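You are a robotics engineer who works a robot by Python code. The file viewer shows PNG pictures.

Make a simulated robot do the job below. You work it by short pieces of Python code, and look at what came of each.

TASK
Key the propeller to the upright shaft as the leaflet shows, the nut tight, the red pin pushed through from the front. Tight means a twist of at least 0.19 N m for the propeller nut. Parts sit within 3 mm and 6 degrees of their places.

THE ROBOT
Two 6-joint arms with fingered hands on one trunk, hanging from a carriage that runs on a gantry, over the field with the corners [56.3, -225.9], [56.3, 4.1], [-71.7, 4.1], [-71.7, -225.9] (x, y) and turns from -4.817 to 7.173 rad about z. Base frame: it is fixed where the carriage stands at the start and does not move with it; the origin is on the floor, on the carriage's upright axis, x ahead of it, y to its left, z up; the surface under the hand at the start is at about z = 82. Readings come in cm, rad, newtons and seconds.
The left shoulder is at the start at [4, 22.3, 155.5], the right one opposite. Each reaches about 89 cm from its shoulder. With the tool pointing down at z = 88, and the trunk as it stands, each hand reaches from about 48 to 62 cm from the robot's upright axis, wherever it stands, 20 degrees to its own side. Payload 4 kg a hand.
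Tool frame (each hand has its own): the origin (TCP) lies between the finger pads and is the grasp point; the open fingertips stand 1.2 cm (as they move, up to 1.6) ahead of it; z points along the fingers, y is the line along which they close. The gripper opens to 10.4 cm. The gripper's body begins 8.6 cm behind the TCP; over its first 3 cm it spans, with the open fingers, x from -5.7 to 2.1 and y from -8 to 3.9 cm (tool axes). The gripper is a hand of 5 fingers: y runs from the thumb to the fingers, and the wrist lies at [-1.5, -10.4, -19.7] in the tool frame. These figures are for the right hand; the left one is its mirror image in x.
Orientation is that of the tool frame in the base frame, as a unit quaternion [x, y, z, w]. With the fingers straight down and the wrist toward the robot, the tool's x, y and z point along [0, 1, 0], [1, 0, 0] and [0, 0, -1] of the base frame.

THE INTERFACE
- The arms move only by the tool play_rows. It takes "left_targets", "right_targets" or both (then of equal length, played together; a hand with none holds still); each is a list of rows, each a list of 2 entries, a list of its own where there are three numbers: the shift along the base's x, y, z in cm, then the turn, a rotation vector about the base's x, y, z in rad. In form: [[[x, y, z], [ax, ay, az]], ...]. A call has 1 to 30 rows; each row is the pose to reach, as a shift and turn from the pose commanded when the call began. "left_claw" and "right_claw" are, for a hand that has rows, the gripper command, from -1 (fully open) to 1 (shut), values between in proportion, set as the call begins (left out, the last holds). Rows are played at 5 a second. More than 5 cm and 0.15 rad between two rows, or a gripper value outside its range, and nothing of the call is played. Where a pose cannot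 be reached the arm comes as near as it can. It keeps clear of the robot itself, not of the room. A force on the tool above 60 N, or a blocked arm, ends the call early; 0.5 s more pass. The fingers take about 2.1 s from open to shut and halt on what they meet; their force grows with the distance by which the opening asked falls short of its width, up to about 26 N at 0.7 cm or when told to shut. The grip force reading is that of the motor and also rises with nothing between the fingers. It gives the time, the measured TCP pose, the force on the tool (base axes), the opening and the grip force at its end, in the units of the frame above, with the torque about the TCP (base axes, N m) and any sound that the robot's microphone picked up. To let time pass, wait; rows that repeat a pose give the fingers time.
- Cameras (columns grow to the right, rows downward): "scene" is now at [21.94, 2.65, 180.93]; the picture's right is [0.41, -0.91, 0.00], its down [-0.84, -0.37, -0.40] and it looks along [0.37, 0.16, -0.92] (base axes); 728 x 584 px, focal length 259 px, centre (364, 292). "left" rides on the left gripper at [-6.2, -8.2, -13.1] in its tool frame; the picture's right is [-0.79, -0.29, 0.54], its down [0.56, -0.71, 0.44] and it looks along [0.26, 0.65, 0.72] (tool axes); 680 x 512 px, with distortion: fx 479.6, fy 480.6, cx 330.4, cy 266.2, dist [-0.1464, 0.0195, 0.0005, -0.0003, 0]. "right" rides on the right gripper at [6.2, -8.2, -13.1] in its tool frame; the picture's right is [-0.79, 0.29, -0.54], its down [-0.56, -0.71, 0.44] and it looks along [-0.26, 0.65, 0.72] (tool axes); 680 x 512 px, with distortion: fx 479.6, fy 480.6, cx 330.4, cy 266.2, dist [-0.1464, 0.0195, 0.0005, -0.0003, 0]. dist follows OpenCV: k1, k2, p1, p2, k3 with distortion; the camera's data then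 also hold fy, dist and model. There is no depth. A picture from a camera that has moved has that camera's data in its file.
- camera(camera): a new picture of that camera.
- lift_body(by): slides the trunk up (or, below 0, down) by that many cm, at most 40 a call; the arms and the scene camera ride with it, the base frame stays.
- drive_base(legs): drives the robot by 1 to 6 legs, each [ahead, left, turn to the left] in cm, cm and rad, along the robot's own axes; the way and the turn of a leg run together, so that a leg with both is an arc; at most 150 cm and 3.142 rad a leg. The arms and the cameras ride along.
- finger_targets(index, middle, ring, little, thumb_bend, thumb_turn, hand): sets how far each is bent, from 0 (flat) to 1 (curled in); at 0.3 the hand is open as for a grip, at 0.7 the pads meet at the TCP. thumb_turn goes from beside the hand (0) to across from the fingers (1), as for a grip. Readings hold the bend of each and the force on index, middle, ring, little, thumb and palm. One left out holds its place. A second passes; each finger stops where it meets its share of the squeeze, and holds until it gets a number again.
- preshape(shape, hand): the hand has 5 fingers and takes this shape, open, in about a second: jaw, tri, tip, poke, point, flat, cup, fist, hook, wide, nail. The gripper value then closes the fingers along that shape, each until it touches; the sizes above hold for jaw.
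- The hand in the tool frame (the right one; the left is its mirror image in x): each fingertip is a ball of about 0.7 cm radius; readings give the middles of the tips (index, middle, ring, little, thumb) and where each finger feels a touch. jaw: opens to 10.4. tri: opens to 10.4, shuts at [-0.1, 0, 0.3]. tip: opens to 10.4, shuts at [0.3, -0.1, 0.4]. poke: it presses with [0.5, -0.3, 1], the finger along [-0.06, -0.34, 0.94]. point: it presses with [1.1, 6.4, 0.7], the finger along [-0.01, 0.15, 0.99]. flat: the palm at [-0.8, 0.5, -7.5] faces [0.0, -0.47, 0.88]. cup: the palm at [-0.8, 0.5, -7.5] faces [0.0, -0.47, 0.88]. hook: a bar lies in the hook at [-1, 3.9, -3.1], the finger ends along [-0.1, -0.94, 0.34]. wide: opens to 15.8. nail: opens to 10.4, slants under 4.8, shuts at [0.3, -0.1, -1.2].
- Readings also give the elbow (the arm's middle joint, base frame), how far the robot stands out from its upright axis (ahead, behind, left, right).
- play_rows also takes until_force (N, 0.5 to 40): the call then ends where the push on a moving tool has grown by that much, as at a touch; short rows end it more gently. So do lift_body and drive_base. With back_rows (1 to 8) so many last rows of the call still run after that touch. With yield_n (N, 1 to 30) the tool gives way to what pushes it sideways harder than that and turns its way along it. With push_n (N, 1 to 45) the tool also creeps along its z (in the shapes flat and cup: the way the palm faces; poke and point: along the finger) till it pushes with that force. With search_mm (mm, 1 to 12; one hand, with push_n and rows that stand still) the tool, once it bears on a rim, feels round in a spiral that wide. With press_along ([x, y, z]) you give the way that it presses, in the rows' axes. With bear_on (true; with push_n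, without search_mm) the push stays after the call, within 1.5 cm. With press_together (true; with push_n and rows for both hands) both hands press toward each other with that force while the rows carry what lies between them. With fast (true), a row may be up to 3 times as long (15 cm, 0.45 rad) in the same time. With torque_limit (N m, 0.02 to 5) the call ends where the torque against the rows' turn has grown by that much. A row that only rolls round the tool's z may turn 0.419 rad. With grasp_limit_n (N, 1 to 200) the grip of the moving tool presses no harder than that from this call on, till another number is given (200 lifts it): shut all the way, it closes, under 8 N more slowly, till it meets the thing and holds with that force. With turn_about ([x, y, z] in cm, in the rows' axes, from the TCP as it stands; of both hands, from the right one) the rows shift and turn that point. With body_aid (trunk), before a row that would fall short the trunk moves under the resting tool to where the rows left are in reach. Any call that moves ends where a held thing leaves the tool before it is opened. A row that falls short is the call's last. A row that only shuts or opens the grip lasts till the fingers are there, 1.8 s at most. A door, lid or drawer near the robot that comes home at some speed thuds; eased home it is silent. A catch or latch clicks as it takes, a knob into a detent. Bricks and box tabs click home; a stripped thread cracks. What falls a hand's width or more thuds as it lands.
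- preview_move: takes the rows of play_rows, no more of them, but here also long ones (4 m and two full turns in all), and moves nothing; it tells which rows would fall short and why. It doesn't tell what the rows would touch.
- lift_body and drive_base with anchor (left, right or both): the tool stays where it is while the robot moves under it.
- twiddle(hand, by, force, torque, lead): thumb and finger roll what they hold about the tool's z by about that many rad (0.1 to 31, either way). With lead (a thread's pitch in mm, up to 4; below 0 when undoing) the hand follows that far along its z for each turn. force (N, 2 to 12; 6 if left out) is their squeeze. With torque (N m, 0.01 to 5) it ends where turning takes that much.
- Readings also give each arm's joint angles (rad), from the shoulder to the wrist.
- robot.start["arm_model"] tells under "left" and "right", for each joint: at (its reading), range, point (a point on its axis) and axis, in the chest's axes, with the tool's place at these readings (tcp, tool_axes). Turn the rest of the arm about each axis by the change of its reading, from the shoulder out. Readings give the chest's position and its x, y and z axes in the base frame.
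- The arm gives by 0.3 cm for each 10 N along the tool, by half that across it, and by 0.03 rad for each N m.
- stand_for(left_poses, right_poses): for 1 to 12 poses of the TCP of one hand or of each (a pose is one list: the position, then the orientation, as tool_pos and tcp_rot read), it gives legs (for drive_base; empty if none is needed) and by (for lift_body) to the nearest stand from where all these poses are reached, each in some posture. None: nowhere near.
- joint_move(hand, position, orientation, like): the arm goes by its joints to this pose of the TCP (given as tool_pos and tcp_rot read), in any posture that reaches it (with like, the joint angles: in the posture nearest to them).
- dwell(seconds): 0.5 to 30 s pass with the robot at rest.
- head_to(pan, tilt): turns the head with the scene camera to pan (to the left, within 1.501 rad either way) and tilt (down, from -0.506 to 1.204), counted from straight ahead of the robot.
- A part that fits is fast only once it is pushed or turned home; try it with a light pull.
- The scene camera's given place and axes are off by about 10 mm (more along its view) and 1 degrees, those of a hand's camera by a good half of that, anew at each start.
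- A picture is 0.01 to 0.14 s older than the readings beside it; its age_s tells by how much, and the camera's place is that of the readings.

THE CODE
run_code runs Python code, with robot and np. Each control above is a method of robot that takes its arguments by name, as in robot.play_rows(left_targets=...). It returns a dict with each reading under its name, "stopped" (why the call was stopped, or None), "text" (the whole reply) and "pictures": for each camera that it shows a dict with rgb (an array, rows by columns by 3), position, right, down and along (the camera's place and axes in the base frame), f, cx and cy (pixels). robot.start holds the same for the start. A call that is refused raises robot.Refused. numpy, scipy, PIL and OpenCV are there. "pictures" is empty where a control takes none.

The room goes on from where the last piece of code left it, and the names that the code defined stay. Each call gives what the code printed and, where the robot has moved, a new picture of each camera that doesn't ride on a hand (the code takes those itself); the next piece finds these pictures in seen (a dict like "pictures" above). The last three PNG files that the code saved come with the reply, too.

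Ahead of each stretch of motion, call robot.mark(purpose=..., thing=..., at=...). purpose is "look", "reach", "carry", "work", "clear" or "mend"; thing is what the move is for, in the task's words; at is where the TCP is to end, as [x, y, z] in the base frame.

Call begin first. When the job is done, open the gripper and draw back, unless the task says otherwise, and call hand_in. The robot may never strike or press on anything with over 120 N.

Request:
begin()

```text
The code runs in /workdir/runs/start0.
time: 0.0
left_tool_pos: [31.37, 42.92, 98.2]
left_tcp_rot: [0.708, 0.707, 0.001, -0.001]
left_contact_force: [0.4, 0.0, -0.4]
left_ft_torque: [0.0, 0.0, -0.02]
left_gripper_width: 10.35
left_grasp_force: 0.0
left_shape: jaw
left_bend: [0.3, 0.3, 0.3, 0.3, 0.3, 0.98]
left_finger forces: [0.0, 0.1, 0.0, 0.1, 0.0, 0.1]
left_fingertips: [[-1.18, 5.75, 0.35], [1.03, 5.89, 0.38], [3.15, 5.92, 0.02], [5.47, 5.5, -1.86], [-0.01, -5.91, 0.27]]
left_joint angles: [-0.555, 0.576, 0.0, 1.831, 0.354, -0.606, 0.25]
left_elbow: [-8.73, 41.08, 129.43]
right_tool_pos: [62.03, 5.2, 98.07]
right_tcp_rot: [0.707, 0.707, 0.001, 0.0]
right_contact_force: [-1.5, 1.1, -0.6]
right_ft_torque: [-0.03, 0.01, -0.05]
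right_gripper_width: 10.35
right_grasp_force: 0.0
right_shape: jaw
right_bend: [0.3, 0.3, 0.3, 0.3, 0.3, 0.98]
right_finger forces: [0.0, 0.0, 0.0, 0.0, 0.0, 0.0]
right_fingertips: [[1.06, 5.79, 0.34], [-0.97, 5.89, 0.42], [-3.1, 6.06, 0.05], [-5.54, 5.55, -1.76], [-0.02, -5.89, 0.28]]
right_joint angles: [0.719, -0.332, 0.0, 0.461, 2.552, 0.623, -2.62]
right_elbow: [27.6, -10.98, 133.3]
trunk travel left (down, up): [-72.8, 7.2]
robot x, y, heading: [0.23, -0.38, -0.002]
stands out: [69.6, 15.5, 49.1, 29.4]
chest position: [-0.02, 0.02, 155.46]
chest axes: [[1.0, 0.0, 0.0], [0.0, 1.0, 0.0], [0.0, 0.0, 1.0]]
head pan, tilt: [0.421, 1.157]
at 0 s; pictures: scene
```

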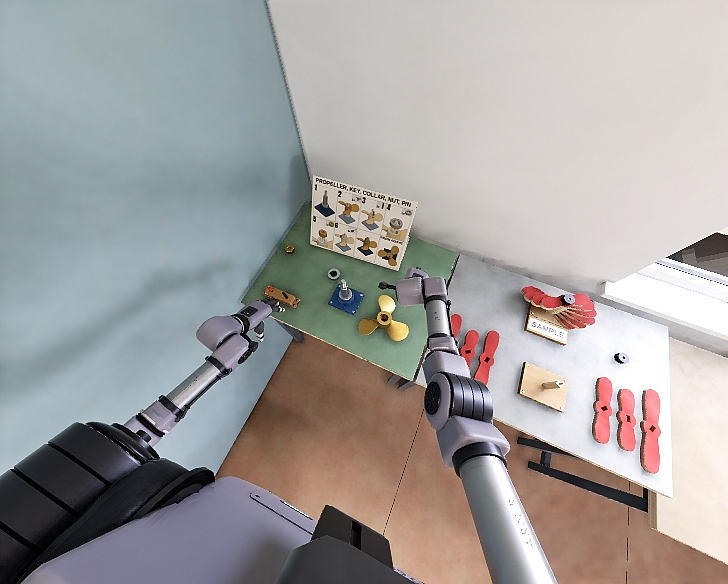

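```python
from PIL import Image
import cv2, json
print(robot.start.keys())
print(json.dumps(robot.start['arm_model'], default=str))
def save(img, name, box=None, s=1):
    im = Image.fromarray(np.asarray(img).astype(np.uint8))
    if box: im = im.crop(box)
    if s!=1: im = im.resize((int(im.width*s), int(im.height*s)), Image.LANCZOS)
    im.save(name)
sc = robot.camera(camera='scene')
print(sc.keys())
P0 = sc['pictures']['scene']
print({k:v for k,v in P0.items() if k!='rgb'})
save(P0['rgb'],'a.png',(230,160,470,390),4)
L0 = robot.camera(camera='left')['pictures']['left']
R0 = robot.camera(camera='right')['pictures']['right']
print({k:v for k,v in L0.items() if k!='rgb'})
print({k:v for k,v in R0.items() if k!='rgb'})
save(L0['rgb'],'l.png'); save(R0['rgb'],'r.png')
```

```text
dict_keys(['stopped', 'text', 'time', 'left_tool_pos', 'left_tcp_rot', 'left_contact_force', 'left_ft_torque', 'left_gripper_width', 'left_grasp_force', 'left_shape', 'left_bend', 'left_finger forces', 'left_fingertips', 'left_joint angles', 'left_elbow', 'right_tool_pos', 'right_tcp_rot', 'right_contact_force', 'right_ft_torque', 'right_gripper_width', 'right_grasp_force', 'right_shape', 'right_bend', 'right_finger forces', 'right_fingertips', 'right_joint angles', 'right_elbow', 'trunk travel left (down, up)', 'robot x, y, heading', 'stands out', 'chest position', 'chest axes', 'head pan, tilt', 'pictures', 'arm_model'])
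{"left": {"at": [-0.55467, 0.57683, 0.0, 1.83172, 0.3536, -0.60476, 0.25045], "range": [[-1.15192, 2.96706], [-0.40143, 2.56563], [0.0, 0.0], [0.03491, 2.51327], [-2.86234, 2.86234], [-2.00713, 2.00713], [-3.00197, 3.00197]], "point": [[4.0, 15.23, 0.0], [4.0, 22.3, 0.0], [-0.56, 27.93, -7.35], [-8.62, 41.07, -26.11], [0.0, 41.27, -31.82], [20.88, 44.38, -37.71], [24.19, 44.38, -42.1]], "axis": [[0.0, -1.0, 0.0], [0.8501, 0.0, -0.5266], [0.0, 0.0, 0.0], [-0.2872, -0.8382, -0.4636], [-0.9352, 0.1407, 0.325], [-0.1977, -0.9688, -0.1495], [-0.6022, -0.0003, 0.7983]], "slides": [false, false, false, false, false, false, false], "tcp": [31.33, 42.89, -57.43], "tool_axes": [[-0.0002, 1.0, 0.0003], [1.0, 0.0002, 0.0005], [0.0005, 0.0003, -1.0]]}, "right": {"at": [0.71942, -0.33144, 0.0, 0.46147, 2.55254, 0.62378, -2.61939], "range": [[-1.15192, 2.96706], [-0.40143, 2.56563], [0.0, 0.0], [0.03491, 2.51327], [-2.86234, 2.86234], [-2.00713, 2.00713], [-3.00197, 3.00197]], "point": [[4.0, -15.24, 0.0], [4.0, -22.3, 0.0], [10.43, -18.94, -7.34], [27.72, -11.1, -22.48], [35.34, -7.78, -28.62], [51.6, 3.76, -37.71], [54.91, 3.76, -42.1]], "axis": [[0.0, -1.0, 0.0], [-0.7522, 0.0, -0.6589], [0.0, 0.0, 0.0], [0.2144, -0.9456, -0.2448], [0.8928, 0.2914, -0.3434], [-0.3983, 0.8667, -0.3002], [0.6019, 0.0, -0.7986]], "slides": [false, false, false, false, false, false, false], "tcp": [62.05, 5.26, -57.44], "tool_axes": [[0.0, 1.0, 0.0], [1.0, 0.0, 0.0001], [0.0001, 0.0, -1.0]]}}
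dict_keys(['stopped', 'text', 'taken', 'pictures'])
{'position': array([ 21.94,   2.65, 180.93]), 'right': array([ 0.4077, -0.9131,  0.    ]), 'down': array([-0.8361, -0.3733, -0.4021]), 'along': array([ 0.3672,  0.1639, -0.9156]), 'f': 259.0, 'cx': 364.0, 'cy': 292.0, 'age_s': 0.03}
{'position': array([ 23.03,  36.85, 111.26]), 'right': array([-0.2874, -0.7882, -0.5441]), 'down': array([-0.7061,  0.5582, -0.4357]), 'along': array([ 0.6472,  0.259 , -0.717 ]), 'f': 479.6, 'cx': 330.4, 'cy': 266.2, 'fy': 480.6, 'dist': array([-0.1464,  0.0195,  0.0005, -0.0003,  0.    ]), 'model': 'radial', 'age_s': 0.036}
{'position': array([ 53.98,  11.42, 111.14]), 'right': array([ 0.2873, -0.7895,  0.5423]), 'down': array([-0.7059, -0.5573, -0.4373]), 'along': array([ 0.6475, -0.2571, -0.7174]), 'f': 479.6, 'cx': 330.4, 'cy': 266.2, 'fy': 480.6, 'dist': array([-0.1464,  0.0195,  0.0005, -0.0003,  0.    ]), 'model': 'radial', 'age_s': 0.05}
at 0 s; pictures: a.png, l.png, r.png
```

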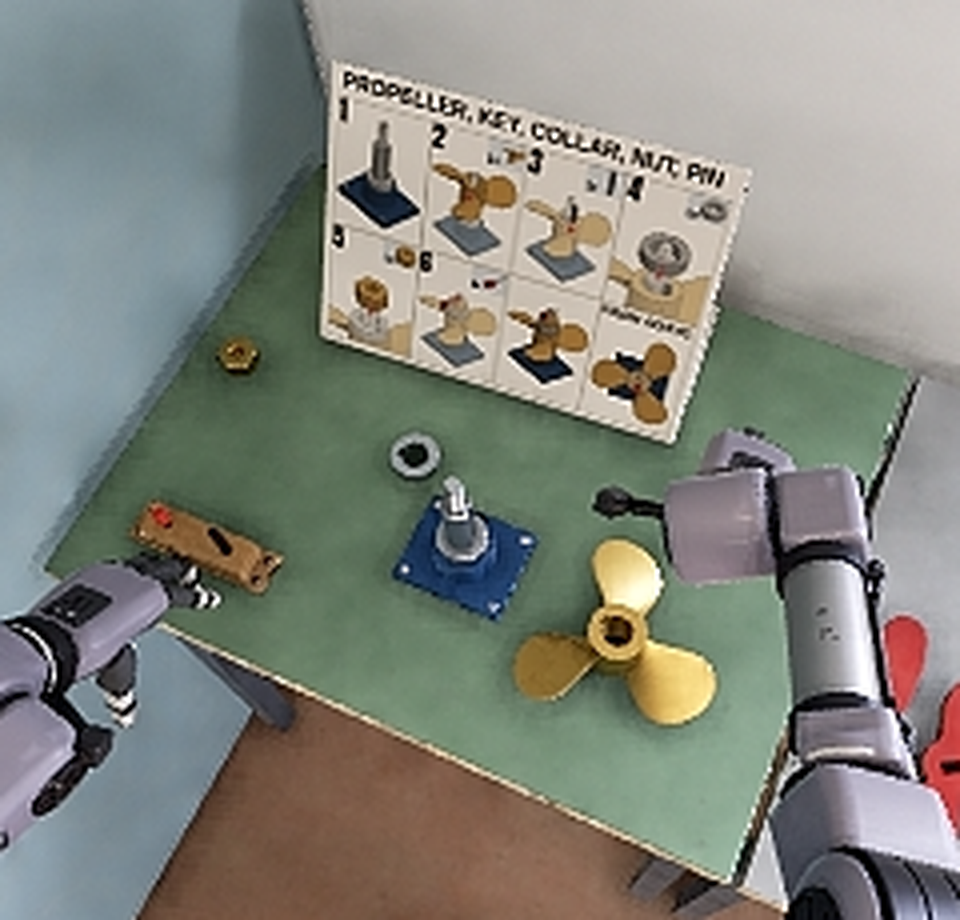

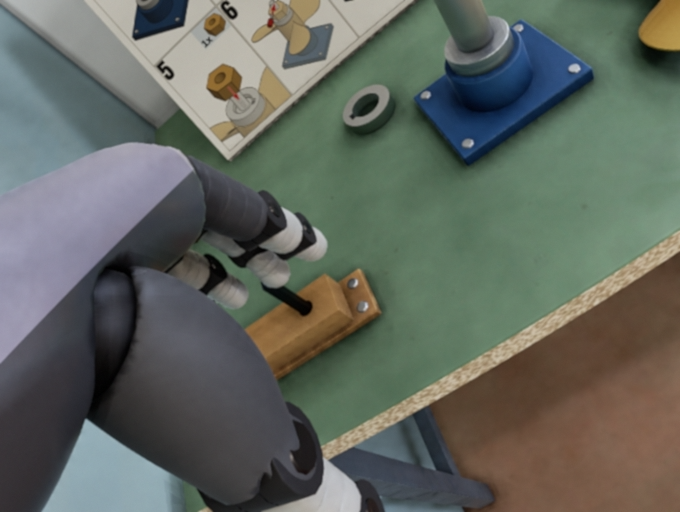

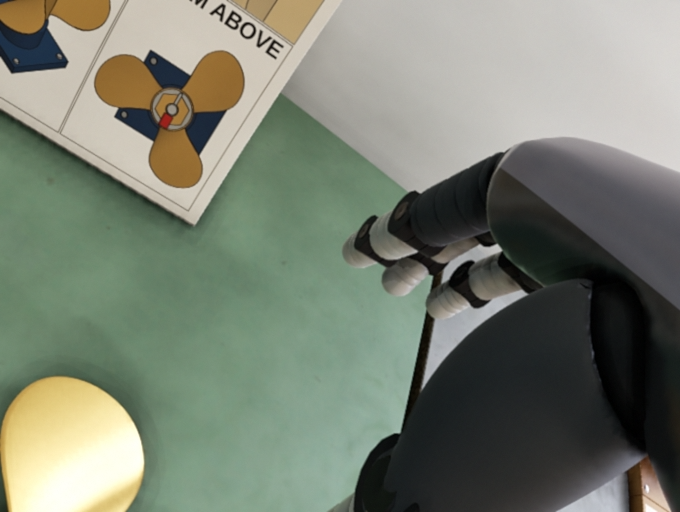

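```python
from scipy.spatial.transform import Rotation as Rot
def ray(P,u,v):
    if 'dist' in P:
        K=np.array([[P['f'],0,P['cx']],[0,P['fy'],P['cy']],[0,0,1]])
        p=cv2.undistortPointsIter(np.array([[[u,v]]],float),K,np.array(P['dist'],float),None,None,(cv2.TERM_CRITERIA_COUNT|cv2.TERM_CRITERIA_EPS,50,1e-9))[0,0]
        x,y=p
    else:
        x=(u-P['cx'])/P['f']; y=(v-P['cy'])/P['f']
    d=np.array(P['along'])+x*np.array(P['right'])+y*np.array(P['down'])
    return np.array(P['position'],float), d/np.linalg.norm(d)
def onz(P,u,v,z):
    o,d=ray(P,u,v); return o+d*(z-o[2])/d[2]
def proj(P,X):
    X=np.atleast_2d(np.array(X,float))-np.array(P['position'])
    z=X@np.array(P['along']); x=X@np.array(P['right'])/z; y=X@np.array(P['down'])/z
    if 'dist' in P:
        k1,k2,p1,p2,k3=P['dist']; r2=x*x+y*y; k=1+k1*r2+k2*r2**2+k3*r2**3
        xd=x*k+2*p1*x*y+p2*(r2+2*x*x); yd=y*k+p1*(r2+2*y*y)+2*p2*x*y
        return np.stack([P['f']*xd+P['cx'],P['fy']*yd+P['cy']],1)
    return np.stack([P['f']*x+P['cx'],P['f']*y+P['cy']],1)
def tri(obs):
    A=np.zeros((3,3));b=np.zeros(3)
    for P,u,v in obs:
        o,d=ray(P,u,v); M=np.eye(3)-np.outer(d,d); A+=M; b+=M@o
    X=np.linalg.solve(A,b)
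    return X,[np.round(proj(P,X)[0]-[u,v],1) for P,u,v in obs]
np.set_printoptions(precision=3,suppress=True,linewidth=160)
def c(x,y): return 230+x/4-0.375,160+y/4-0.375
for n,(x,y,z) in dict(nut=(238,353,83),collar=(415,455,83),b1=(404,569,83),b2=(525,541,83),b3=(493,607,83),b4=(437,505,83),hub=(617,630,86),pin=(160,515,86),key=(212,532,87),keyb=(228,550,84),leafL=(322,338,82),leafR=(675,443,82),tabl=(48,570,82),tabr=(735,880,82),tabfar=(918,375,82)).items():
    print(n,onz(P0,*c(x,y),z))
print(tri([(P0,*c(415,455)),(L0,367,105)]))
print(tri([(P0,*c(404,569)),(L0,468,143)]))
print(tri([(P0,*c(493,607)),(L0,574,68)]))
print(tri([(P0,*c(437,505)),(L0,425,95)]))
print(tri([(P0,*c(322,338)),(L0,228,160)]))
print(tri([(P0,*c(675,443)),(R0,193,225)]))
save(L0['rgb'],'l.png',(80,0,420,200),3)
save(L0['rgb'],'l2.png',(320,0,620,200),3)
save(R0['rgb'],'r.png',(0,0,340,240),3)
```

```text
nut [67.233 59.467 83.   ]
collar [63.812 35.641 83.   ]
b1 [51.688 30.772 83.   ]
b2 [59.513 20.827 83.   ]
b3 [51.675 20.792 83.   ]
b4 [59.489 30.892 83.   ]
hub [53.501  8.38  86.   ]
pin [45.97  55.003 86.   ]
key [46.237 48.754 87.   ]
keyb [45.959 47.706 84.   ]
leafL [73.323 52.374 82.   ]
leafR [77.025 10.937 82.   ]
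tabl [37.011 64.339 82.   ]
tabr [ 37.185 -10.188  82.   ]
tabfar [ 96.126 -10.738  82.   ]
(array([64.693, 36.699, 81.547]), [array([-0.9, -1. ]), array([ 5.5, -0.7])])
(array([52.638, 31.792, 80.715]), [array([-0.5, -0.9]), array([4.9, 0.2])])
(array([52.455, 21.321, 80.975]), [array([-0.2, -0.5]), array([2.6, 0.4])])
(array([60.358, 31.801, 81.472]), [array([-0.7, -1. ]), array([ 5.3, -0.2])])
(array([73.651, 53.678, 81.633]), [array([-2. , -1.1]), array([ 7.6, -3. ])])
(array([81.845, 11.992, 73.625]), [array([-0.6, -0.6]), array([2.2, 3.3])])
at 0 s; pictures: l.png, l2.png, r.png
```

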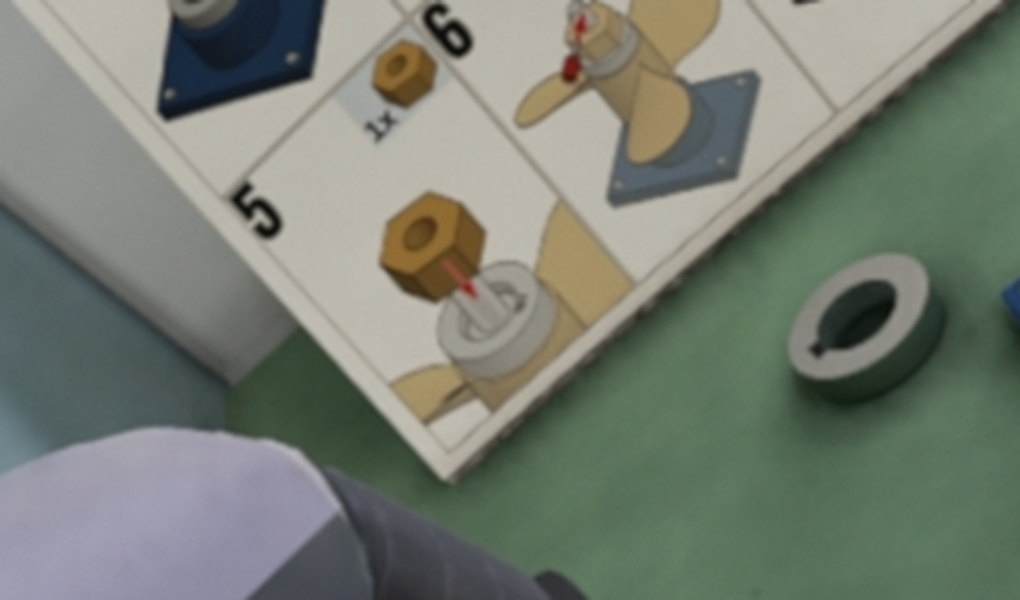

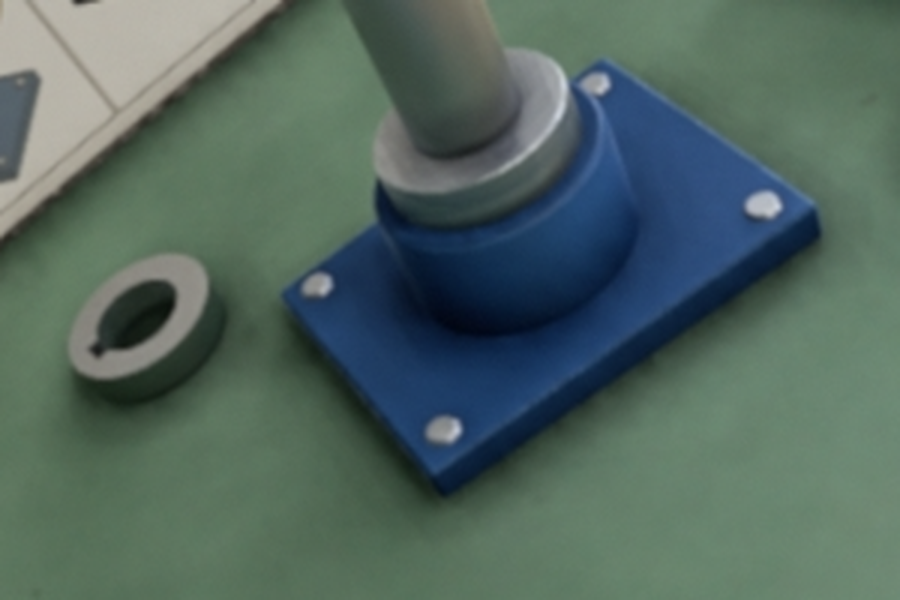

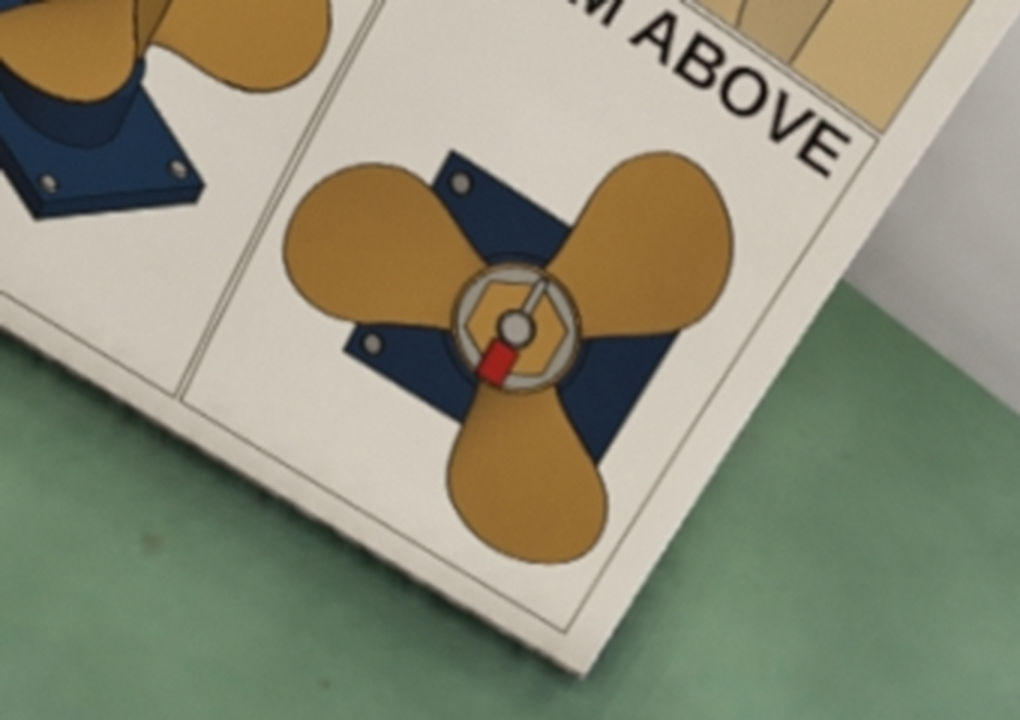

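```python
print('blue wall floor', onz(P0,216,474,0), onz(P0,293,338,0))
for uv in [(265,0),(311,197)]:
    o,d=ray(P0,*uv); print('corner', [o+d*(y-o[1])/d[1] for y in (66,70,74)])
# leaflet corners
for uv in [c(332,60),c(750,170)]:
    print('leaf top',[onz(P0,*uv,z) for z in (100,105,110)])
AM=robot.start['arm_model']
def fk(side,q,chest=np.array([0,0,155.46]),hd=0.0,full=False):
    m=AM[side]; R=np.eye(3); t=np.zeros(3); pts=[]
    for i in range(7):
        p=np.array(m['point'][i]); pts.append(R@p+t)
        a=np.array(m['axis'][i]); n=np.linalg.norm(a)
        if n<1e-6: continue
        Ri=Rot.from_rotvec(a/n*(q[i]-m['at'][i])).as_matrix()
        ti=p-Ri@p
        t=R@ti+t; R=R@Ri
    Rt=R@np.array(m['tool_axes']).T; pt=R@np.array(m['tcp'])+t
    C=Rot.from_euler('z',hd).as_matrix()
    if full: return C@pt+chest, C@Rt, [C@p+chest for p in pts]
    return C@pt+chest, C@Rt
from scipy.optimize import least_squares
def ik(side,p,R,q0,chest=np.array([0,0,155.46]),hd=0.0):
    m=AM[side]; idx=[0,1,3,4,5,6]
    lo=np.array([m['range'][i][0] for i in idx]); hi=np.array([m['range'][i][1] for i in idx])
    def f(x):
        q=np.zeros(7); q[idx]=x; pp,RR=fk(side,q,chest,hd)
        return np.r_[pp-p, 20*Rot.from_matrix(RR@R.T).as_rotvec()]
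    r=least_squares(f,np.clip(np.array(q0)[idx],lo+1e-3,hi-1e-3),bounds=(lo,hi))
    q=np.zeros(7); q[idx]=r.x
    return q, np.linalg.norm(r.fun), np.min(np.minimum(r.x-lo,hi-r.x))
RD=np.array([[0,1,0],[1,0,0],[0,0,-1.]]).T
def Rz(a): return Rot.from_euler('z',a,degrees=True).as_matrix()
def Ry(a): return Rot.from_euler('y',a,degrees=True).as_matrix()
def Rx(a): return Rot.from_euler('x',a,degrees=True).as_matrix()
qL=np.array(AM['left']['at']); qR=np.array(AM['right']['at'])
for chest,hd in [((0,0,155.46),0),((12,0,145),0),((15,3,140),0),((15,3,145),0.35),((20,3,145),0.35),((12,3,140),0.35)]:
    chest=np.array(chest,float); print('stand',chest,hd)
    for side,n,p,yaws in [('right','prop',(54,9,87),(0,45,90)),('right','shaft',(56.3,26.3,103),(0,45,90)),('left','key',(46.5,48.5,88),(-45,0,45)),('left','shaft',(56.3,26.3,103),(-90,-45,0,45)),('left','collar',(64.5,36.5,83),(-45,0,45)),('left','nut',(68,60,83),(0,30,60))]:
        out=[]
        for y in yaws:
            q,e,mg=ik(side,np.array(p),Rz(y)@RD,qL if side=='left' else qR,chest,hd)
            out.append(f"{y}:e{e:.1f} m{mg:.2f} q5={q[5]:.2f}")
        print('  ',side,n,out)
```

```text
blue wall floor [-46.512  66.579   0.   ] [41.543 66.425  0.   ]
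corner [array([100.229,  66.   , 149.569]), array([105.172,  70.   , 147.589]), array([110.116,  74.   , 145.608])]
corner [array([98.64 , 66.   , 81.151]), array([103.483,  70.   ,  74.851]), array([108.326,  74.   ,  68.55 ])]
leaf top [array([ 95.351,  59.393, 100.   ]), array([ 90.815,  55.887, 105.   ]), array([ 86.28 ,  52.382, 110.   ])]
leaf top [array([ 99.209,  13.719, 100.   ]), array([ 94.435,  13.035, 105.   ]), array([ 89.661,  12.351, 110.   ])]
stand [  0.     0.   155.46] 0
   right prop ['0:e2.7 m0.02 q5=0.41', '45:e5.6 m0.00 q5=0.07', '90:e6.2 m0.02 q5=-0.71']
   right shaft ['0:e11.5 m0.00 q5=0.23', '45:e12.7 m0.00 q5=-0.14', '90:e12.1 m0.00 q5=-0.88']
   left key ['-45:e1.8 m0.33 q5=-0.94', '0:e0.0 m0.81 q5=-0.53', '45:e0.0 m0.66 q5=-0.55']
   left shaft ['-90:e0.0 m0.42 q5=-1.59', '-45:e0.0 m0.56 q5=-1.26', '0:e0.0 m0.38 q5=-1.02', '45:e0.0 m0.24 q5=-1.12']
   left collar ['-45:e10.2 m0.29 q5=-0.56', '0:e7.8 m0.20 q5=-0.18', '45:e8.4 m0.00 q5=-0.30']
   left nut ['0:e16.6 m0.25 q5=-0.24', '30:e16.3 m0.17 q5=-0.13', '60:e16.7 m0.00 q5=-0.24']
stand [ 12.   0. 145.] 0
   right prop ['0:e6.2 m0.00 q5=0.73', '45:e11.7 m0.00 q5=0.31', '90:e5.3 m0.00 q5=-1.00']
   right shaft ['0:e21.9 m0.00 q5=0.58', '45:e18.5 m0.00 q5=-0.91', '90:e14.7 m0.00 q5=-1.21']
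   left key ['-45:e0.0 m0.88 q5=-0.89', '0:e0.0 m0.69 q5=-0.57', '45:e0.0 m0.79 q5=-0.93']
   left shaft ['-90:e0.0 m0.11 q5=-1.90', '-45:e0.0 m0.44 q5=-1.52', '0:e0.0 m0.36 q5=-1.43', '45:e0.0 m0.09 q5=-1.41']
   left collar ['-45:e0.0 m0.73 q5=-1.04', '0:e0.0 m0.60 q5=-0.72', '45:e0.0 m0.45 q5=-0.83']
   left nut ['0:e3.7 m0.30 q5=-0.52', '30:e2.3 m0.20 q5=-0.31', '60:e2.8 m0.06 q5=-0.39']
stand [ 15.   3. 140.] 0
   right prop ['0:e8.2 m0.00 q5=0.97', '45:e17.1 m0.00 q5=0.71', '90:e9.5 m0.00 q5=-1.21']
   right shaft ['0:e24.6 m0.00 q5=1.03', '45:e26.8 m0.00 q5=0.83', '90:e15.9 m0.00 q5=-1.37']
   left key ['-45:e0.0 m0.58 q5=-0.63', '0:e0.0 m0.47 q5=-0.56', '45:e0.0 m0.56 q5=-1.09']
   left shaft ['-90:e0.0 m0.02 q5=-1.99', '-45:e0.0 m0.23 q5=-1.70', '0:e0.0 m0.17 q5=-1.60', '45:e2.0 m0.00 q5=-1.56']
   left collar ['-45:e0.0 m0.74 q5=-1.16', '0:e0.0 m0.57 q5=-0.91', '45:e0.0 m0.39 q5=-1.04']
   left nut ['0:e0.0 m0.77 q5=-0.75', '30:e0.0 m0.86 q5=-0.69', '60:e0.0 m0.75 q5=-0.85']
stand [ 15.   3. 145.] 0.35
   right prop ['0:e0.0 m0.04 q5=0.87', '45:e11.2 m0.00 q5=0.49', '90:e11.4 m0.00 q5=-1.17']
   right shaft ['0:e10.0 m0.00 q5=1.41', '45:e14.9 m0.00 q5=1.05', '90:e23.2 m0.00 q5=1.00']
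   left key ['-45:e0.0 m0.65 q5=-1.36', '0:e0.0 m0.65 q5=-0.98', '45:e0.0 m0.42 q5=-0.94']
   left shaft ['-90:e2.6 m0.00 q5=-2.01', '-45:e0.0 m0.06 q5=-1.77', '0:e3.7 m0.00 q5=-1.47', '45:e8.8 m0.00 q5=-1.45']
   left collar ['-45:e0.0 m0.36 q5=-0.97', '0:e0.0 m0.24 q5=-0.71', '45:e0.0 m0.14 q5=-0.68']
   left nut ['0:e5.2 m0.25 q5=-0.48', '30:e4.2 m0.14 q5=-0.27', '60:e4.7 m0.00 q5=-0.38']
stand [ 20.   3. 145.] 0.35
   right prop ['0:e0.9 m0.00 q5=0.79', '45:e11.3 m0.00 q5=0.31', '90:e22.5 m0.00 q5=0.54']
   right shaft ['0:e12.7 m0.00 q5=1.50', '45:e17.9 m0.00 q5=1.09', '90:e25.2 m0.00 q5=1.04']
   left key ['-45:e0.0 m0.70 q5=-1.31', '0:e0.0 m0.74 q5=-0.93', '45:e0.0 m0.47 q5=-0.93']
   left shaft ['-90:e4.3 m0.00 q5=-2.01', '-45:e0.0 m0.05 q5=-1.83', '0:e3.7 m0.00 q5=-1.51', '45:e8.9 m0.00 q5=-1.47']
   left collar ['-45:e0.0 m0.38 q5=-1.16', '0:e0.0 m0.25 q5=-0.79', '45:e0.0 m0.13 q5=-0.73']
   left nut ['0:e2.5 m0.26 q5=-0.56', '30:e1.1 m0.16 q5=-0.31', '60:e1.6 m0.00 q5=-0.40']
stand [ 12.   3. 140.] 0.35
   right prop ['0:e0.0 m0.04 q5=1.03', '45:e12.3 m0.00 q5=0.90', '90:e24.0 m0.00 q5=0.73']
   right shaft ['0:e9.3 m0.00 q5=1.54', '45:e12.8 m0.00 q5=1.59', '90:e23.4 m0.00 q5=1.09']
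   left key ['-45:e0.0 m0.55 q5=-1.46', '0:e0.0 m0.64 q5=-1.13', '45:e0.0 m0.39 q5=-1.10']
   left shaft ['-90:e4.1 m0.00 q5=-2.01', '-45:e0.0 m0.03 q5=-1.86', '0:e4.3 m0.00 q5=-1.60', '45:e9.3 m0.00 q5=-1.60']
   left collar ['-45:e0.0 m0.34 q5=-1.10', '0:e0.0 m0.21 q5=-0.83', '45:e0.0 m0.10 q5=-0.81']
   left nut ['0:e4.5 m0.24 q5=-0.54', '30:e3.4 m0.13 q5=-0.35', '60:e4.0 m0.00 q5=-0.45']
at 0 s; pictures: none, as the robot has not moved
```

```python
CAM={'left':dict(p=np.array([-6.2,-8.2,-13.1])),'right':dict(p=np.array([6.2,-8.2,-13.1]))}
st=robot.start
for s,P in (('left',L0),('right',R0)):
    Rt=Rot.from_quat(st[s+'_tcp_rot']).as_matrix()
    M=Rt.T@np.array([P['right'],P['down'],P['along']]).T
    print(s,M.T,Rt.T@(P['position']-np.array(st[s+'_tool_pos'])))
    CAM[s]['R']=Rot.from_matrix(M).as_matrix()
def camof(side,p,R):
    C=CAM[side]; M=R@C['R']
    return dict(position=np.array(p)+R@C['p'],right=M[:,0],down=M[:,1],along=M[:,2],f=479.6,fy=480.6,cx=330.4,cy=266.2,dist=np.array([-0.1464,0.0195,0.0005,-0.0003,0]))
KP=dict(lBL=(74,53,82),lBR=(77.5,11,82),lTL=(87,53,109),lTR=(90,12.3,109),shb=(56.3,26.3,87),sht=(56.3,26.3,100),hub=(54,9,86),collar=(64.5,36.5,83))
for p,yaw,pit in [((58,2,102),25,10),((54,-2,104),45,18),((50,-6,106),60,25),((50,-8,106),65,25),((50,-10,104),70,25),((48,-10,104),70,15),((52,-8,104),75,20)]:
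    R=Rz(yaw)@Ry(-pit)@RD
    P=camof('right',p,R); q,e,mg=ik('right',np.array(p),R,qR)
    print(p,yaw,pit,'cam',P['position'],'q',q,round(e,2),round(mg,2))
    print('    ',{k:tuple(proj(P,v)[0].astype(int).tolist()) for k,v in KP.items()})
```

```text
left [[-0.79  -0.286  0.542]
 [ 0.556 -0.707  0.437]
 [ 0.258  0.647  0.718]] [ -6.045  -8.331 -13.077]
right [[-0.789  0.288 -0.543]
 [-0.558 -0.707  0.436]
 [-0.258  0.646  0.718]] [  6.238  -8.032 -13.073]
(58, 2, 102) 25 10 cam [ 45.999   3.245 113.477] q [ 0.926 -0.28   0.     0.035  2.73   0.312 -3.002] 7.8 0.0
     {'lBL': (2, -8), 'lBR': (250, 278), 'lTL': (198, -214), 'lTR': (493, 44), 'shb': (-72, 161), 'sht': (-46, -30), 'hub': (31, 421), 'collar': (-22, 90)}
(54, -2, 104) 45 18 cam [ 41.239  -5.993 113.925] q [ 0.951 -0.091  0.     0.035  1.249 -0.866 -1.654] 9.5 0.0
     {'lBL': (139, 89), 'lBR': (286, 337), 'lTL': (312, -38), 'lTR': (516, 164), 'shb': (62, 173), 'sht': (124, 38), 'hub': (81, 363), 'collar': (106, 147)}
(50, -6, 106) 60 25 cam [ 38.147 -14.131 114.407] q [ 0.914  0.05   0.     0.035  1.431 -1.275 -1.958] 9.47 0.0
     {'lBL': (214, 184), 'lBR': (316, 401), 'lTL': (367, 90), 'lTR': (532, 258), 'shb': (146, 231), 'sht': (211, 129), 'hub': (139, 371), 'collar': (182, 223)}
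(50, -8, 106) 65 25 cam [ 38.9   -17.133 114.407] q [ 0.93   0.077  0.     0.035  1.387 -1.341 -1.97 ] 8.47 0.0
     {'lBL': (239, 196), 'lBR': (327, 405), 'lTL': (391, 109), 'lTR': (546, 271), 'shb': (170, 231), 'sht': (234, 136), 'hub': (153, 357), 'collar': (206, 229)}
(50, -10, 104) 70 25 cam [ 39.739 -20.065 112.407] q [ 0.916  0.1    0.     0.035  1.357 -1.36  -2.024] 6.56 0.0
     {'lBL': (271, 200), 'lBR': (349, 401), 'lTL': (421, 119), 'lTR': (573, 273), 'shb': (203, 221), 'sht': (268, 129), 'hub': (181, 332), 'collar': (237, 226)}
(48, -10, 104) 70 15 cam [ 38.305 -18.508 114.531] q [ 0.952  0.051  0.     0.035  1.144 -1.332 -1.867] 8.68 0.0
     {'lBL': (322, 149), 'lBR': (390, 358), 'lTL': (481, 69), 'lTR': (625, 248), 'shb': (254, 178), 'sht': (322, 88), 'hub': (232, 293), 'collar': (288, 178)}
(52, -8, 104) 75 20 cam [ 42.857 -18.166 113.505] q [ 0.978  0.025  0.     0.035  1.182 -1.294 -1.929] 5.37 0.0
     {'lBL': (310, 193), 'lBR': (370, 408), 'lTL': (471, 115), 'lTR': (621, 290), 'shb': (229, 212), 'sht': (298, 119), 'hub': (190, 327), 'collar': (269, 219)}
at 0 s; pictures: none, as the robot has not moved
```

```python
def ikall(side,p,R,chest=np.array([0,0,155.46]),hd=0.0):
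    sols=[]
    for q4,q5,q6 in [(0,-0.8,0),(0,0.8,0),(2.5,0.8,-2.5),(-2.5,0.8,2.5),(1.5,-1,-1.5),(-1.5,-1,1.5),(1.5,1,-1.5),(-1.5,1,1.5)]:
        q,e,mg=ik(side,np.array(p,float),R,[0,0.3,0,1.3,q4,q5,q6],chest,hd)
        if e<0.05 and not any(np.abs(q-s[0]).max()<0.05 for s in sols): sols.append((q,round(mg,2)))
    return sols
for p,yaw,pit in [((62,5.2,98),0,0),((58,2,102),25,10),((54,-2,104),45,18),((50,-6,106),60,25),((50,-10,104),70,25),((52,-8,104),75,20)]:
    print(p,yaw,pit,ikall('right',p,Rz(yaw)@Ry(-pit)@RD))
print(robot.start['text'][:200])
r=robot.preview_move(right_targets=[[[-4,-3,4],list(Rot.from_matrix(Rz(25)@Ry(-10)).as_rotvec())],[[-12,-11,8],list(Rot.from_matrix(Rz(60)@Ry(-25)).as_rotvec())]])
print(r)
```

```text
(62, 5.2, 98) 0 0 [(array([ 0.711, -0.331,  0.   ,  0.476,  2.557,  0.628, -2.628]), np.float64(0.07))]
(58, 2, 102) 25 10 []
(54, -2, 104) 45 18 [(array([ 0.162, -0.321,  0.   ,  1.498,  0.417, -1.004, -0.953]), np.float64(0.08)), (array([ 0.177, -0.081,  0.   ,  1.249, -2.36 ,  0.837,  1.979]), np.float64(0.32))]
(50, -6, 106) 60 25 [(array([ 0.104, -0.107,  0.   ,  1.653,  0.848, -1.223, -1.143]), np.float64(0.29)), (array([ 0.13 ,  0.059,  0.   ,  1.283, -1.986,  1.051,  1.671]), np.float64(0.46))]
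(50, -10, 104) 70 25 [(array([ 0.197,  0.043,  0.   ,  1.486,  1.072, -1.324, -1.303]), np.float64(0.44)), (array([ 0.231,  0.144,  0.   ,  1.069, -1.856,  1.206,  1.455]), np.float64(0.55))]
(52, -8, 104) 75 20 [(array([ 0.316, -0.034,  0.   ,  1.364,  0.928, -1.408, -1.33 ]), np.float64(0.37)), (array([ 0.348,  0.096,  0.   ,  0.971, -2.012,  1.265,  1.467]), np.float64(0.5))]
time: 0.0
left_tool_pos: [31.37, 42.92, 98.2]
left_tcp_rot: [0.708, 0.707, 0.001, -0.001]
left_contact_force: [0.4, 0.0, -0.4]
left_ft_torque: [0.0, 0.0, -0.02]
left_gripper_width: 10.35
left_grasp_fo
{'stopped': None, 'text': "right hand would fall short: row 1, 2 (row 1: the arm would meet the robot's body; short by 6.2 cm and 0.454 rad; another posture of the arm reaches the last pose; with body_aid the robot looks for a place from which the rows are in reach)\nright fingertips at the last pose, as now bent (base frame): [[51.8, -0.5, 108.3], [53.7, -1.5, 108.2], [55.4, -2.7, 108.6], [56.9, -4.8, 110.1], [47.4, -10.3, 103.4]]", 'right hand would fall short': "row 1, 2 (row 1: the arm would meet the robot's body; short by 6.2 cm and 0.454 rad; another posture of the arm reaches the last pose; with body_aid the robot looks for a place from which the rows are in reach)", 'right fingertips at the last pose, as now bent (base frame)': [[51.8, -0.5, 108.3], [53.7, -1.5, 108.2], [55.4, -2.7, 108.6], [56.9, -4.8, 110.1], [47.4, -10.3, 103.4]], 'pictures': {}}
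at 0 s; pictures: scene
```

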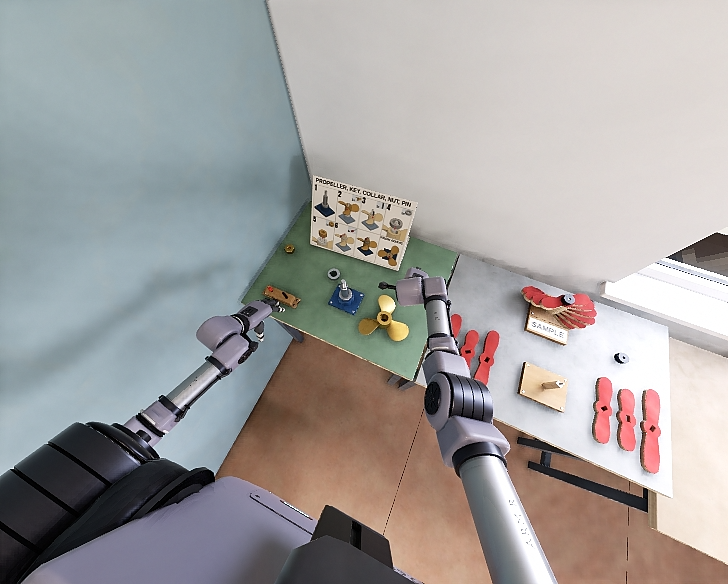

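```python
import itertools, time
def bestik(side,p,R,chest,hd,seeds):
    best=None
    for s in seeds:
        q,e,mg=ik(side,np.array(p,float),R,s,chest,hd)
        sc=mg if e<0.05 else -e/10
        if best is None or sc>best[0]: best=(sc,q)
    return best
sL=[[0,0.3,0,1.3,0,-1,0]]
poses=[('prop',(54,9,87),(-60,-30,0)),('shaft',(56.3,26.3,106),(-60,-30,0,20)),('shaftlow',(56.3,26.3,93),(-60,-30,0,20)),('key',(46.5,48.5,88),(0,)),('collar',(64.5,36.5,83),(-30,0,30)),('nut',(68,60,83),(30,))]
t=time.time()
res=[]
for x,y,z,hd in itertools.product((10,16),(-14,-8,-2),(138,146),(-0.25,0,0.2)):
    ch=np.array([x,y,z],float); out={}
    for n,p,ys in poses:
        out[n]=[round(bestik('left',p,Rz(a)@RD,ch,hd,sL)[0],2) for a in ys]
    res.append((min(min(v) for v in out.values()),(x,y,z,hd),out))
res.sort(key=lambda r:-r[0])
for r in res[:12]: print(r[0],r[1],{k:[float(a) for a in v] for k,v in r[2].items()})
print(time.time()-t)
```

```text
-0.03 (16, -8, 138, 0) {'prop': [0.37, 0.2, -0.03], 'shaft': [0.31, 0.15, 0.08, 0.12], 'shaftlow': [0.55, 0.41, 0.37, 0.4], 'key': [-0.01], 'collar': [0.96, 0.86, 0.71], 'nut': [-0.03]}
-0.2 (16, -2, 146, 0) {'prop': [0.19, 0.06, -0.2], 'shaft': [0.35, 0.24, 0.23, 0.27], 'shaftlow': [0.65, 0.58, 0.45, 0.32], 'key': [0.57], 'collar': [0.76, 0.65, 0.54], 'nut': [-0.15]}
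-0.25 (10, -2, 146, -0.25) {'prop': [0.47, 0.32, 0.17], 'shaft': [0.38, 0.28, 0.23, 0.26], 'shaftlow': [0.7, 0.6, 0.6, 0.63], 'key': [0.33], 'collar': [0.98, 0.86, 0.75], 'nut': [-0.25]}
-0.27 (16, -2, 146, -0.25) {'prop': [0.43, 0.25, 0.09], 'shaft': [-0.27, -0.18, 0.1, 0.12], 'shaftlow': [0.54, 0.48, 0.48, 0.52], 'key': [-0.18], 'collar': [0.96, 0.88, 0.76], 'nut': [0.5]}
-0.29 (10, -2, 138, 0) {'prop': [0.18, 0.03, -0.29], 'shaft': [0.28, 0.28, 0.25, 0.27], 'shaftlow': [0.47, 0.53, 0.45, 0.31], 'key': [0.61], 'collar': [0.77, 0.67, 0.54], 'nut': [-0.07]}
-0.3 (10, -2, 138, -0.25) {'prop': [0.49, 0.29, 0.09], 'shaft': [-0.27, -0.3, -0.04, 0.09], 'shaftlow': [0.48, 0.38, 0.36, 0.4], 'key': [-0.3], 'collar': [1.04, 0.97, 0.84], 'nut': [0.73]}
-0.35 (16, -8, 138, 0.2) {'prop': [0.13, -0.01, -0.35], 'shaft': [0.13, 0.24, 0.22, 0.24], 'shaftlow': [0.33, 0.55, 0.43, 0.28], 'key': [0.77], 'collar': [0.69, 0.6, 0.48], 'nut': [-0.26]}
-0.36 (10, -8, 138, 0) {'prop': [0.37, 0.23, 0.05], 'shaft': [0.44, 0.34, 0.28, 0.26], 'shaftlow': [0.55, 0.59, 0.54, 0.55], 'key': [0.6], 'collar': [0.87, 0.79, 0.66], 'nut': [-0.36]}
-0.36 (16, -14, 138, 0) {'prop': [0.52, 0.44, 0.23], 'shaft': [0.45, -0.22, -0.12, 0.13], 'shaftlow': [0.67, 0.5, 0.43, 0.44], 'key': [0.22], 'collar': [0.99, 0.97, 0.84], 'nut': [-0.36]}
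-0.42 (16, -2, 138, 0) {'prop': [0.13, -0.07, -0.42], 'shaft': [0.21, 0.08, 0.08, 0.15], 'shaftlow': [0.46, 0.36, 0.35, 0.29], 'key': [0.25], 'collar': [0.84, 0.71, 0.57], 'nut': [0.83]}
-0.45 (16, -8, 146, 0) {'prop': [0.38, 0.25, 0.08], 'shaft': [0.44, 0.3, 0.25, 0.28], 'shaftlow': [0.73, 0.63, 0.6, 0.54], 'key': [0.6], 'collar': [0.86, 0.77, 0.65], 'nut': [-0.45]}
-0.5 (10, -2, 146, 0) {'prop': [0.22, 0.11, -0.06], 'shaft': [0.39, 0.42, 0.41, 0.3], 'shaftlow': [0.61, 0.61, 0.44, 0.33], 'key': [0.79], 'collar': [0.71, 0.62, 0.52], 'nut': [-0.5]}
31.059133291244507
at 0 s; pictures: none, as the robot has not moved
```

```python
for x,y,z,hd in [(16,-6,155.5,0),(20,-6,155.5,0),(20,-4,155.5,-0.1),(16,-6,150,0),(14,-6,146,0)]:
    ch=np.array([x,y,z],float); out={}
    for n,p,ys in poses:
        out[n]=[float(round(bestik('left',p,Rz(a)@RD,ch,hd,sL)[0],2)) for a in ys]
    print((x,y,z,hd),out)
for p,yaw,pit in [((36,-8,104),70,25),((36,-8,100),80,25),((38,-8,100),85,25),((38,-10,102),75,20)]:
    R=Rz(yaw)@Ry(-pit)@RD
    for q,mg in ikall('right',p,R):
        print(p,yaw,pit,q,mg)
        print('    ',[fk('right',qR+(q-qR)*t)[0].round(0).tolist() for t in np.linspace(0,1,7)])
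    P=camof('right',np.array(p)+[16,-6,0],R)
    print('   cam after',P['position'],{k:tuple(proj(P,v)[0].astype(int).tolist()) for k,v in KP.items()})
```

```text
(16, -6, 155.5, 0) {'prop': [0.34, 0.25, 0.14], 'shaft': [0.63, 0.51, 0.48, 0.47], 'shaftlow': [0.76, 0.69, 0.54, 0.45], 'key': [0.86], 'collar': [-0.21, 0.41, 0.17], 'nut': [-0.96]}
(20, -6, 155.5, 0) {'prop': [0.34, 0.24, 0.12], 'shaft': [0.52, 0.41, 0.39, 0.43], 'shaftlow': [0.8, 0.72, 0.55, 0.45], 'key': [0.74], 'collar': [-0.05, 0.69, 0.59], 'nut': [-0.76]}
(20, -4, 155.5, -0.1) {'prop': [0.36, 0.24, 0.13], 'shaft': [0.44, 0.35, 0.35, 0.38], 'shaftlow': [0.86, 0.75, 0.57, 0.48], 'key': [0.58], 'collar': [0.69, 0.72, 0.62], 'nut': [-0.59]}
(16, -6, 150, 0) {'prop': [0.33, 0.21, 0.08], 'shaft': [0.49, 0.36, 0.33, 0.37], 'shaftlow': [0.75, 0.74, 0.57, 0.46], 'key': [0.7], 'collar': [0.73, 0.7, 0.59], 'nut': [-0.59]}
(14, -6, 146, 0) {'prop': [0.32, 0.2, 0.04], 'shaft': [0.47, 0.33, 0.29, 0.33], 'shaftlow': [0.68, 0.67, 0.59, 0.46], 'key': [0.66], 'collar': [0.81, 0.72, 0.6], 'nut': [-0.45]}
(36, -8, 104) 70 25 [-0.217 -0.012  0.     1.935  1.01  -1.343 -1.272] 0.39
     [[62.0, 5.0, 98.0], [68.0, 1.0, 101.0], [69.0, -1.0, 105.0], [65.0, -2.0, 108.0], [57.0, -2.0, 108.0], [47.0, -3.0, 106.0], [36.0, -8.0, 104.0]]
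(36, -8, 104) 70 25 [-0.189  0.148  0.     1.545 -1.866  1.168  1.535] 0.55
     [[62.0, 5.0, 98.0], [64.0, -13.0, 96.0], [65.0, -27.0, 104.0], [64.0, -29.0, 116.0], [59.0, -19.0, 123.0], [49.0, -9.0, 117.0], [36.0, -8.0, 104.0]]
   cam after [ 41.739 -24.065 112.407] {'lBL': (259, 184), 'lBR': (328, 370), 'lTL': (405, 104), 'lTR': (546, 245), 'shb': (187, 195), 'sht': (248, 105), 'hub': (160, 292), 'collar': (223, 205)}
(36, -8, 100) 80 25 [-0.11   0.015  0.     1.715  1.086 -1.431 -1.457] 0.42
     [[62.0, 5.0, 98.0], [68.0, 1.0, 100.0], [69.0, -1.0, 104.0], [65.0, -1.0, 106.0], [57.0, -1.0, 106.0], [47.0, -3.0, 103.0], [36.0, -8.0, 100.0]]
(36, -8, 100) 80 25 [-0.079  0.134  0.     1.308 -1.861  1.297  1.326] 0.54
     [[62.0, 5.0, 98.0], [63.0, -13.0, 95.0], [65.0, -27.0, 103.0], [65.0, -29.0, 115.0], [60.0, -19.0, 121.0], [50.0, -8.0, 114.0], [36.0, -8.0, 100.0]]
   cam after [ 43.642 -25.694 108.407] {'lBL': (326, 209), 'lBR': (386, 390), 'lTL': (476, 136), 'lTR': (623, 272), 'shb': (256, 201), 'sht': (323, 113), 'hub': (223, 282), 'collar': (290, 221)}
(38, -8, 100) 85 25 [-0.006  0.017  0.     1.609  1.096 -1.508 -1.502] 0.42
     [[62.0, 5.0, 98.0], [68.0, 2.0, 101.0], [70.0, -0.0, 105.0], [66.0, -0.0, 107.0], [59.0, -0.0, 107.0], [49.0, -2.0, 103.0], [38.0, -8.0, 100.0]]
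(38, -8, 100) 85 25 [ 0.026  0.129  0.     1.198 -1.888  1.38   1.28 ] 0.53
     [[62.0, 5.0, 98.0], [64.0, -13.0, 96.0], [66.0, -27.0, 104.0], [66.0, -29.0, 117.0], [62.0, -18.0, 122.0], [52.0, -7.0, 115.0], [38.0, -8.0, 100.0]]
   cam after [ 46.693 -26.378 108.407] {'lBL': (343, 224), 'lBR': (390, 405), 'lTL': (496, 154), 'lTR': (640, 289), 'shb': (267, 209), 'sht': (334, 122), 'hub': (223, 283), 'collar': (303, 232)}
(38, -10, 102) 75 20 [-0.104  0.017  0.     1.808  0.975 -1.425 -1.312] 0.42
     [[62.0, 5.0, 98.0], [68.0, 1.0, 101.0], [70.0, -1.0, 105.0], [66.0, -2.0, 108.0], [58.0, -2.0, 108.0], [49.0, -4.0, 105.0], [38.0, -10.0, 102.0]]
(38, -10, 102) 75 20 [-0.076  0.174  0.     1.423 -1.932  1.255  1.507] 0.58
     [[62.0, 5.0, 98.0], [64.0, -14.0, 96.0], [66.0, -28.0, 105.0], [66.0, -29.0, 118.0], [61.0, -19.0, 124.0], [51.0, -9.0, 116.0], [38.0, -10.0, 102.0]]
   cam after [ 44.857 -26.166 111.505] {'lBL': (304, 157), 'lBR': (356, 338), 'lTL': (455, 81), 'lTR': (589, 224), 'shb': (226, 156), 'sht': (289, 66), 'hub': (189, 241), 'collar': (264, 172)}
at 0 s; pictures: none, as the robot has not moved
```

```python
LOG=[]   # every hand-camera picture with the tool pose
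S={}
def upd(r):
    for k,v in r.items():
        if k.startswith('left_') or k.startswith('right_') or k in('chest position','chest axes','robot x, y, heading','time'): S[k]=v
    return r
upd(robot.start)
def pose(side): return np.array(S[side+'_tool_pos'],float), Rot.from_quat(S[side+'_tcp_rot']).as_matrix()
def snap(side,name=None):
    P=robot.camera(camera=side)['pictures'][side]
    P['side']=side; P['pose']=pose(side); P['tips']=np.array(S[side+'_fingertips']); P['id']=len(LOG)
    LOG.append(P); save(P['rgb'],name or f'{side}{P["id"]}.png')
    return P
for s,P in (('left',L0),('right',R0)):
    P['side']=s; P['pose']=pose(s); P['tips']=np.array(S[s+'_fingertips']); P['id']=len(LOG); LOG.append(P)
def show(r,side='left'):
    print('stopped:',r['stopped'])
    for k in r:
        if k.startswith(side+'_') or k not in('text','pictures','stopped') and not k.startswith(('left_','right_')): print('  ',k,r[k])
R=Rz(80)@Ry(-25)@RD
q=ikall('right',(33,-6,101),R); print(q)
q=[s for s,m in q if s[5]<0][0]
robot.mark(purpose='clear',thing='propeller',at=[33,-6,101])
r=upd(robot.joint_move(hand='right',position=[33,-6,101],orientation=list(Rot.from_matrix(R).as_quat()),like=list(q)))
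show(r,'right')
R1=snap('right')
```

```text
[(array([-0.201, -0.051,  0.   ,  1.83 ,  1.02 , -1.456, -1.443]), np.float64(0.35)), (array([-0.173,  0.099,  0.   ,  1.438, -1.904,  1.291,  1.368]), np.float64(0.5))]
Traceback (most recent call last):
  File "code8", line 25, in <module>
    r=upd(robot.joint_move(hand='right',position=[33,-6,101],orientation=list(Rot.from_matrix(R).as_quat()),like=list(q)))
          ~~~~~~~~~~~~~~~~^^^^^^^^^^^^^^^^^^^^^^^^^^^^^^^^^^^^^^^^^^^^^^^^^^^^^^^^^^^^^^^^^^^^^^^^^^^^^^^^^^^^^^^^^^^^^^^
Refused: it found no way there; nothing moved
at 0 s; pictures: scene
```

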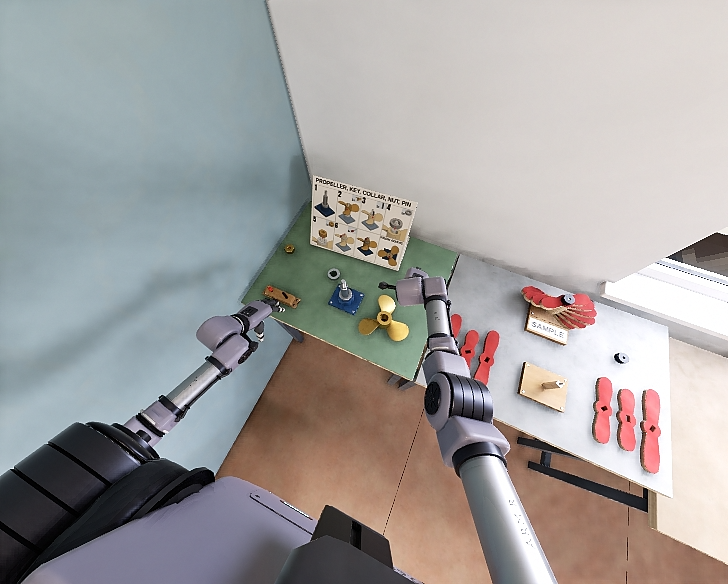

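```python
def rowsto(side,p,R):
    p0,R0_=pose(side)
    return [list(np.array(p,float)-p0),list(Rot.from_matrix(R@R0_.T).as_rotvec())]
for p,yaw,pit in [((33,-6,101),80,25),((34,-10,101),80,25),((34,-14,101),80,25),((34,-10,101),90,30),((40,-10,101),80,25)]:
    R=Rz(yaw)@Ry(-pit)@RD
    r=robot.preview_move(right_targets=[rowsto('right',(45,-20,101),RD),rowsto('right',p,R)])
    print(p,yaw,pit,r['text'].split('\n')[0]); print('    ',ikall('right',p,R))
    r=robot.stand_for(right_poses=[list(p)+list(Rot.from_matrix(R).as_quat())]); print('    ',r['text'])
```

```text
(33, -6, 101) 80 25 right hand would fall short: row 1, 2 (row 1: the arm would meet the robot's body; short by 30.2 cm and 0.0 rad; another posture of the arm reaches the last pose; with body_aid the robot looks for a place from which the rows are in reach)
     [(array([-0.201, -0.051,  0.   ,  1.83 ,  1.02 , -1.456, -1.443]), np.float64(0.35)), (array([-0.173,  0.099,  0.   ,  1.438, -1.904,  1.291,  1.368]), np.float64(0.5))]
     legs: []
by: 0.0
(34, -10, 101) 80 25 right hand would fall short: row 1, 2 (row 1: the arm would meet the robot's body; short by 30.2 cm and 0.0 rad; another posture of the arm reaches the last pose; with body_aid the robot looks for a place from which the rows are in reach)
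     [(array([-0.175,  0.082,  0.   ,  1.805,  1.147, -1.428, -1.427]), np.float64(0.48)), (array([-0.144,  0.19 ,  0.   ,  1.393, -1.809,  1.304,  1.346]), np.float64(0.59))]
     legs: []
by: 0.0
(34, -14, 101) 80 25 right hand would fall short: row 1, 2 (row 1: the arm would meet the robot's body; short by 30.2 cm and 0.0 rad; another posture of the arm reaches the last pose; with body_aid the robot looks for a place from which the rows are in reach)
     [(array([-0.176,  0.213,  0.   ,  1.787,  1.276, -1.394, -1.435]), np.float64(0.61)), (array([-0.142,  0.278,  0.   ,  1.36 , -1.714,  1.315,  1.312]), np.float64(0.68))]
     legs: []
by: 0.0
(34, -10, 101) 90 30 right hand would fall short: row 1, 2 (row 1: the arm would meet the robot's body; short by 30.2 cm and 0.0 rad; another posture of the arm reaches the last pose; with body_aid the robot looks for a place from which the rows are in reach)
     [(array([-0.075,  0.121,  0.   ,  1.661,  1.29 , -1.567, -1.553]), np.float64(0.44)), (array([-0.04 ,  0.188,  0.   ,  1.23 , -1.767,  1.485,  1.2  ]), np.float64(0.52))]
     legs: []
by: 0.0
(40, -10, 101) 80 25 right hand would fall short: row 1, 2 (row 1: the arm would meet the robot's body; short by 30.2 cm and 0.0 rad; another posture of the arm reaches the last pose; with body_aid the robot looks for a place from which the rows are in reach)
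     [(array([ 0.   ,  0.07 ,  0.   ,  1.63 ,  1.138, -1.442, -1.434]), np.float64(0.47)), (array([ 0.033,  0.168,  0.   ,  1.212, -1.835,  1.326,  1.334]), np.float64(0.57))]
     legs: []
by: 0.0
at 0 s; pictures: scene
```

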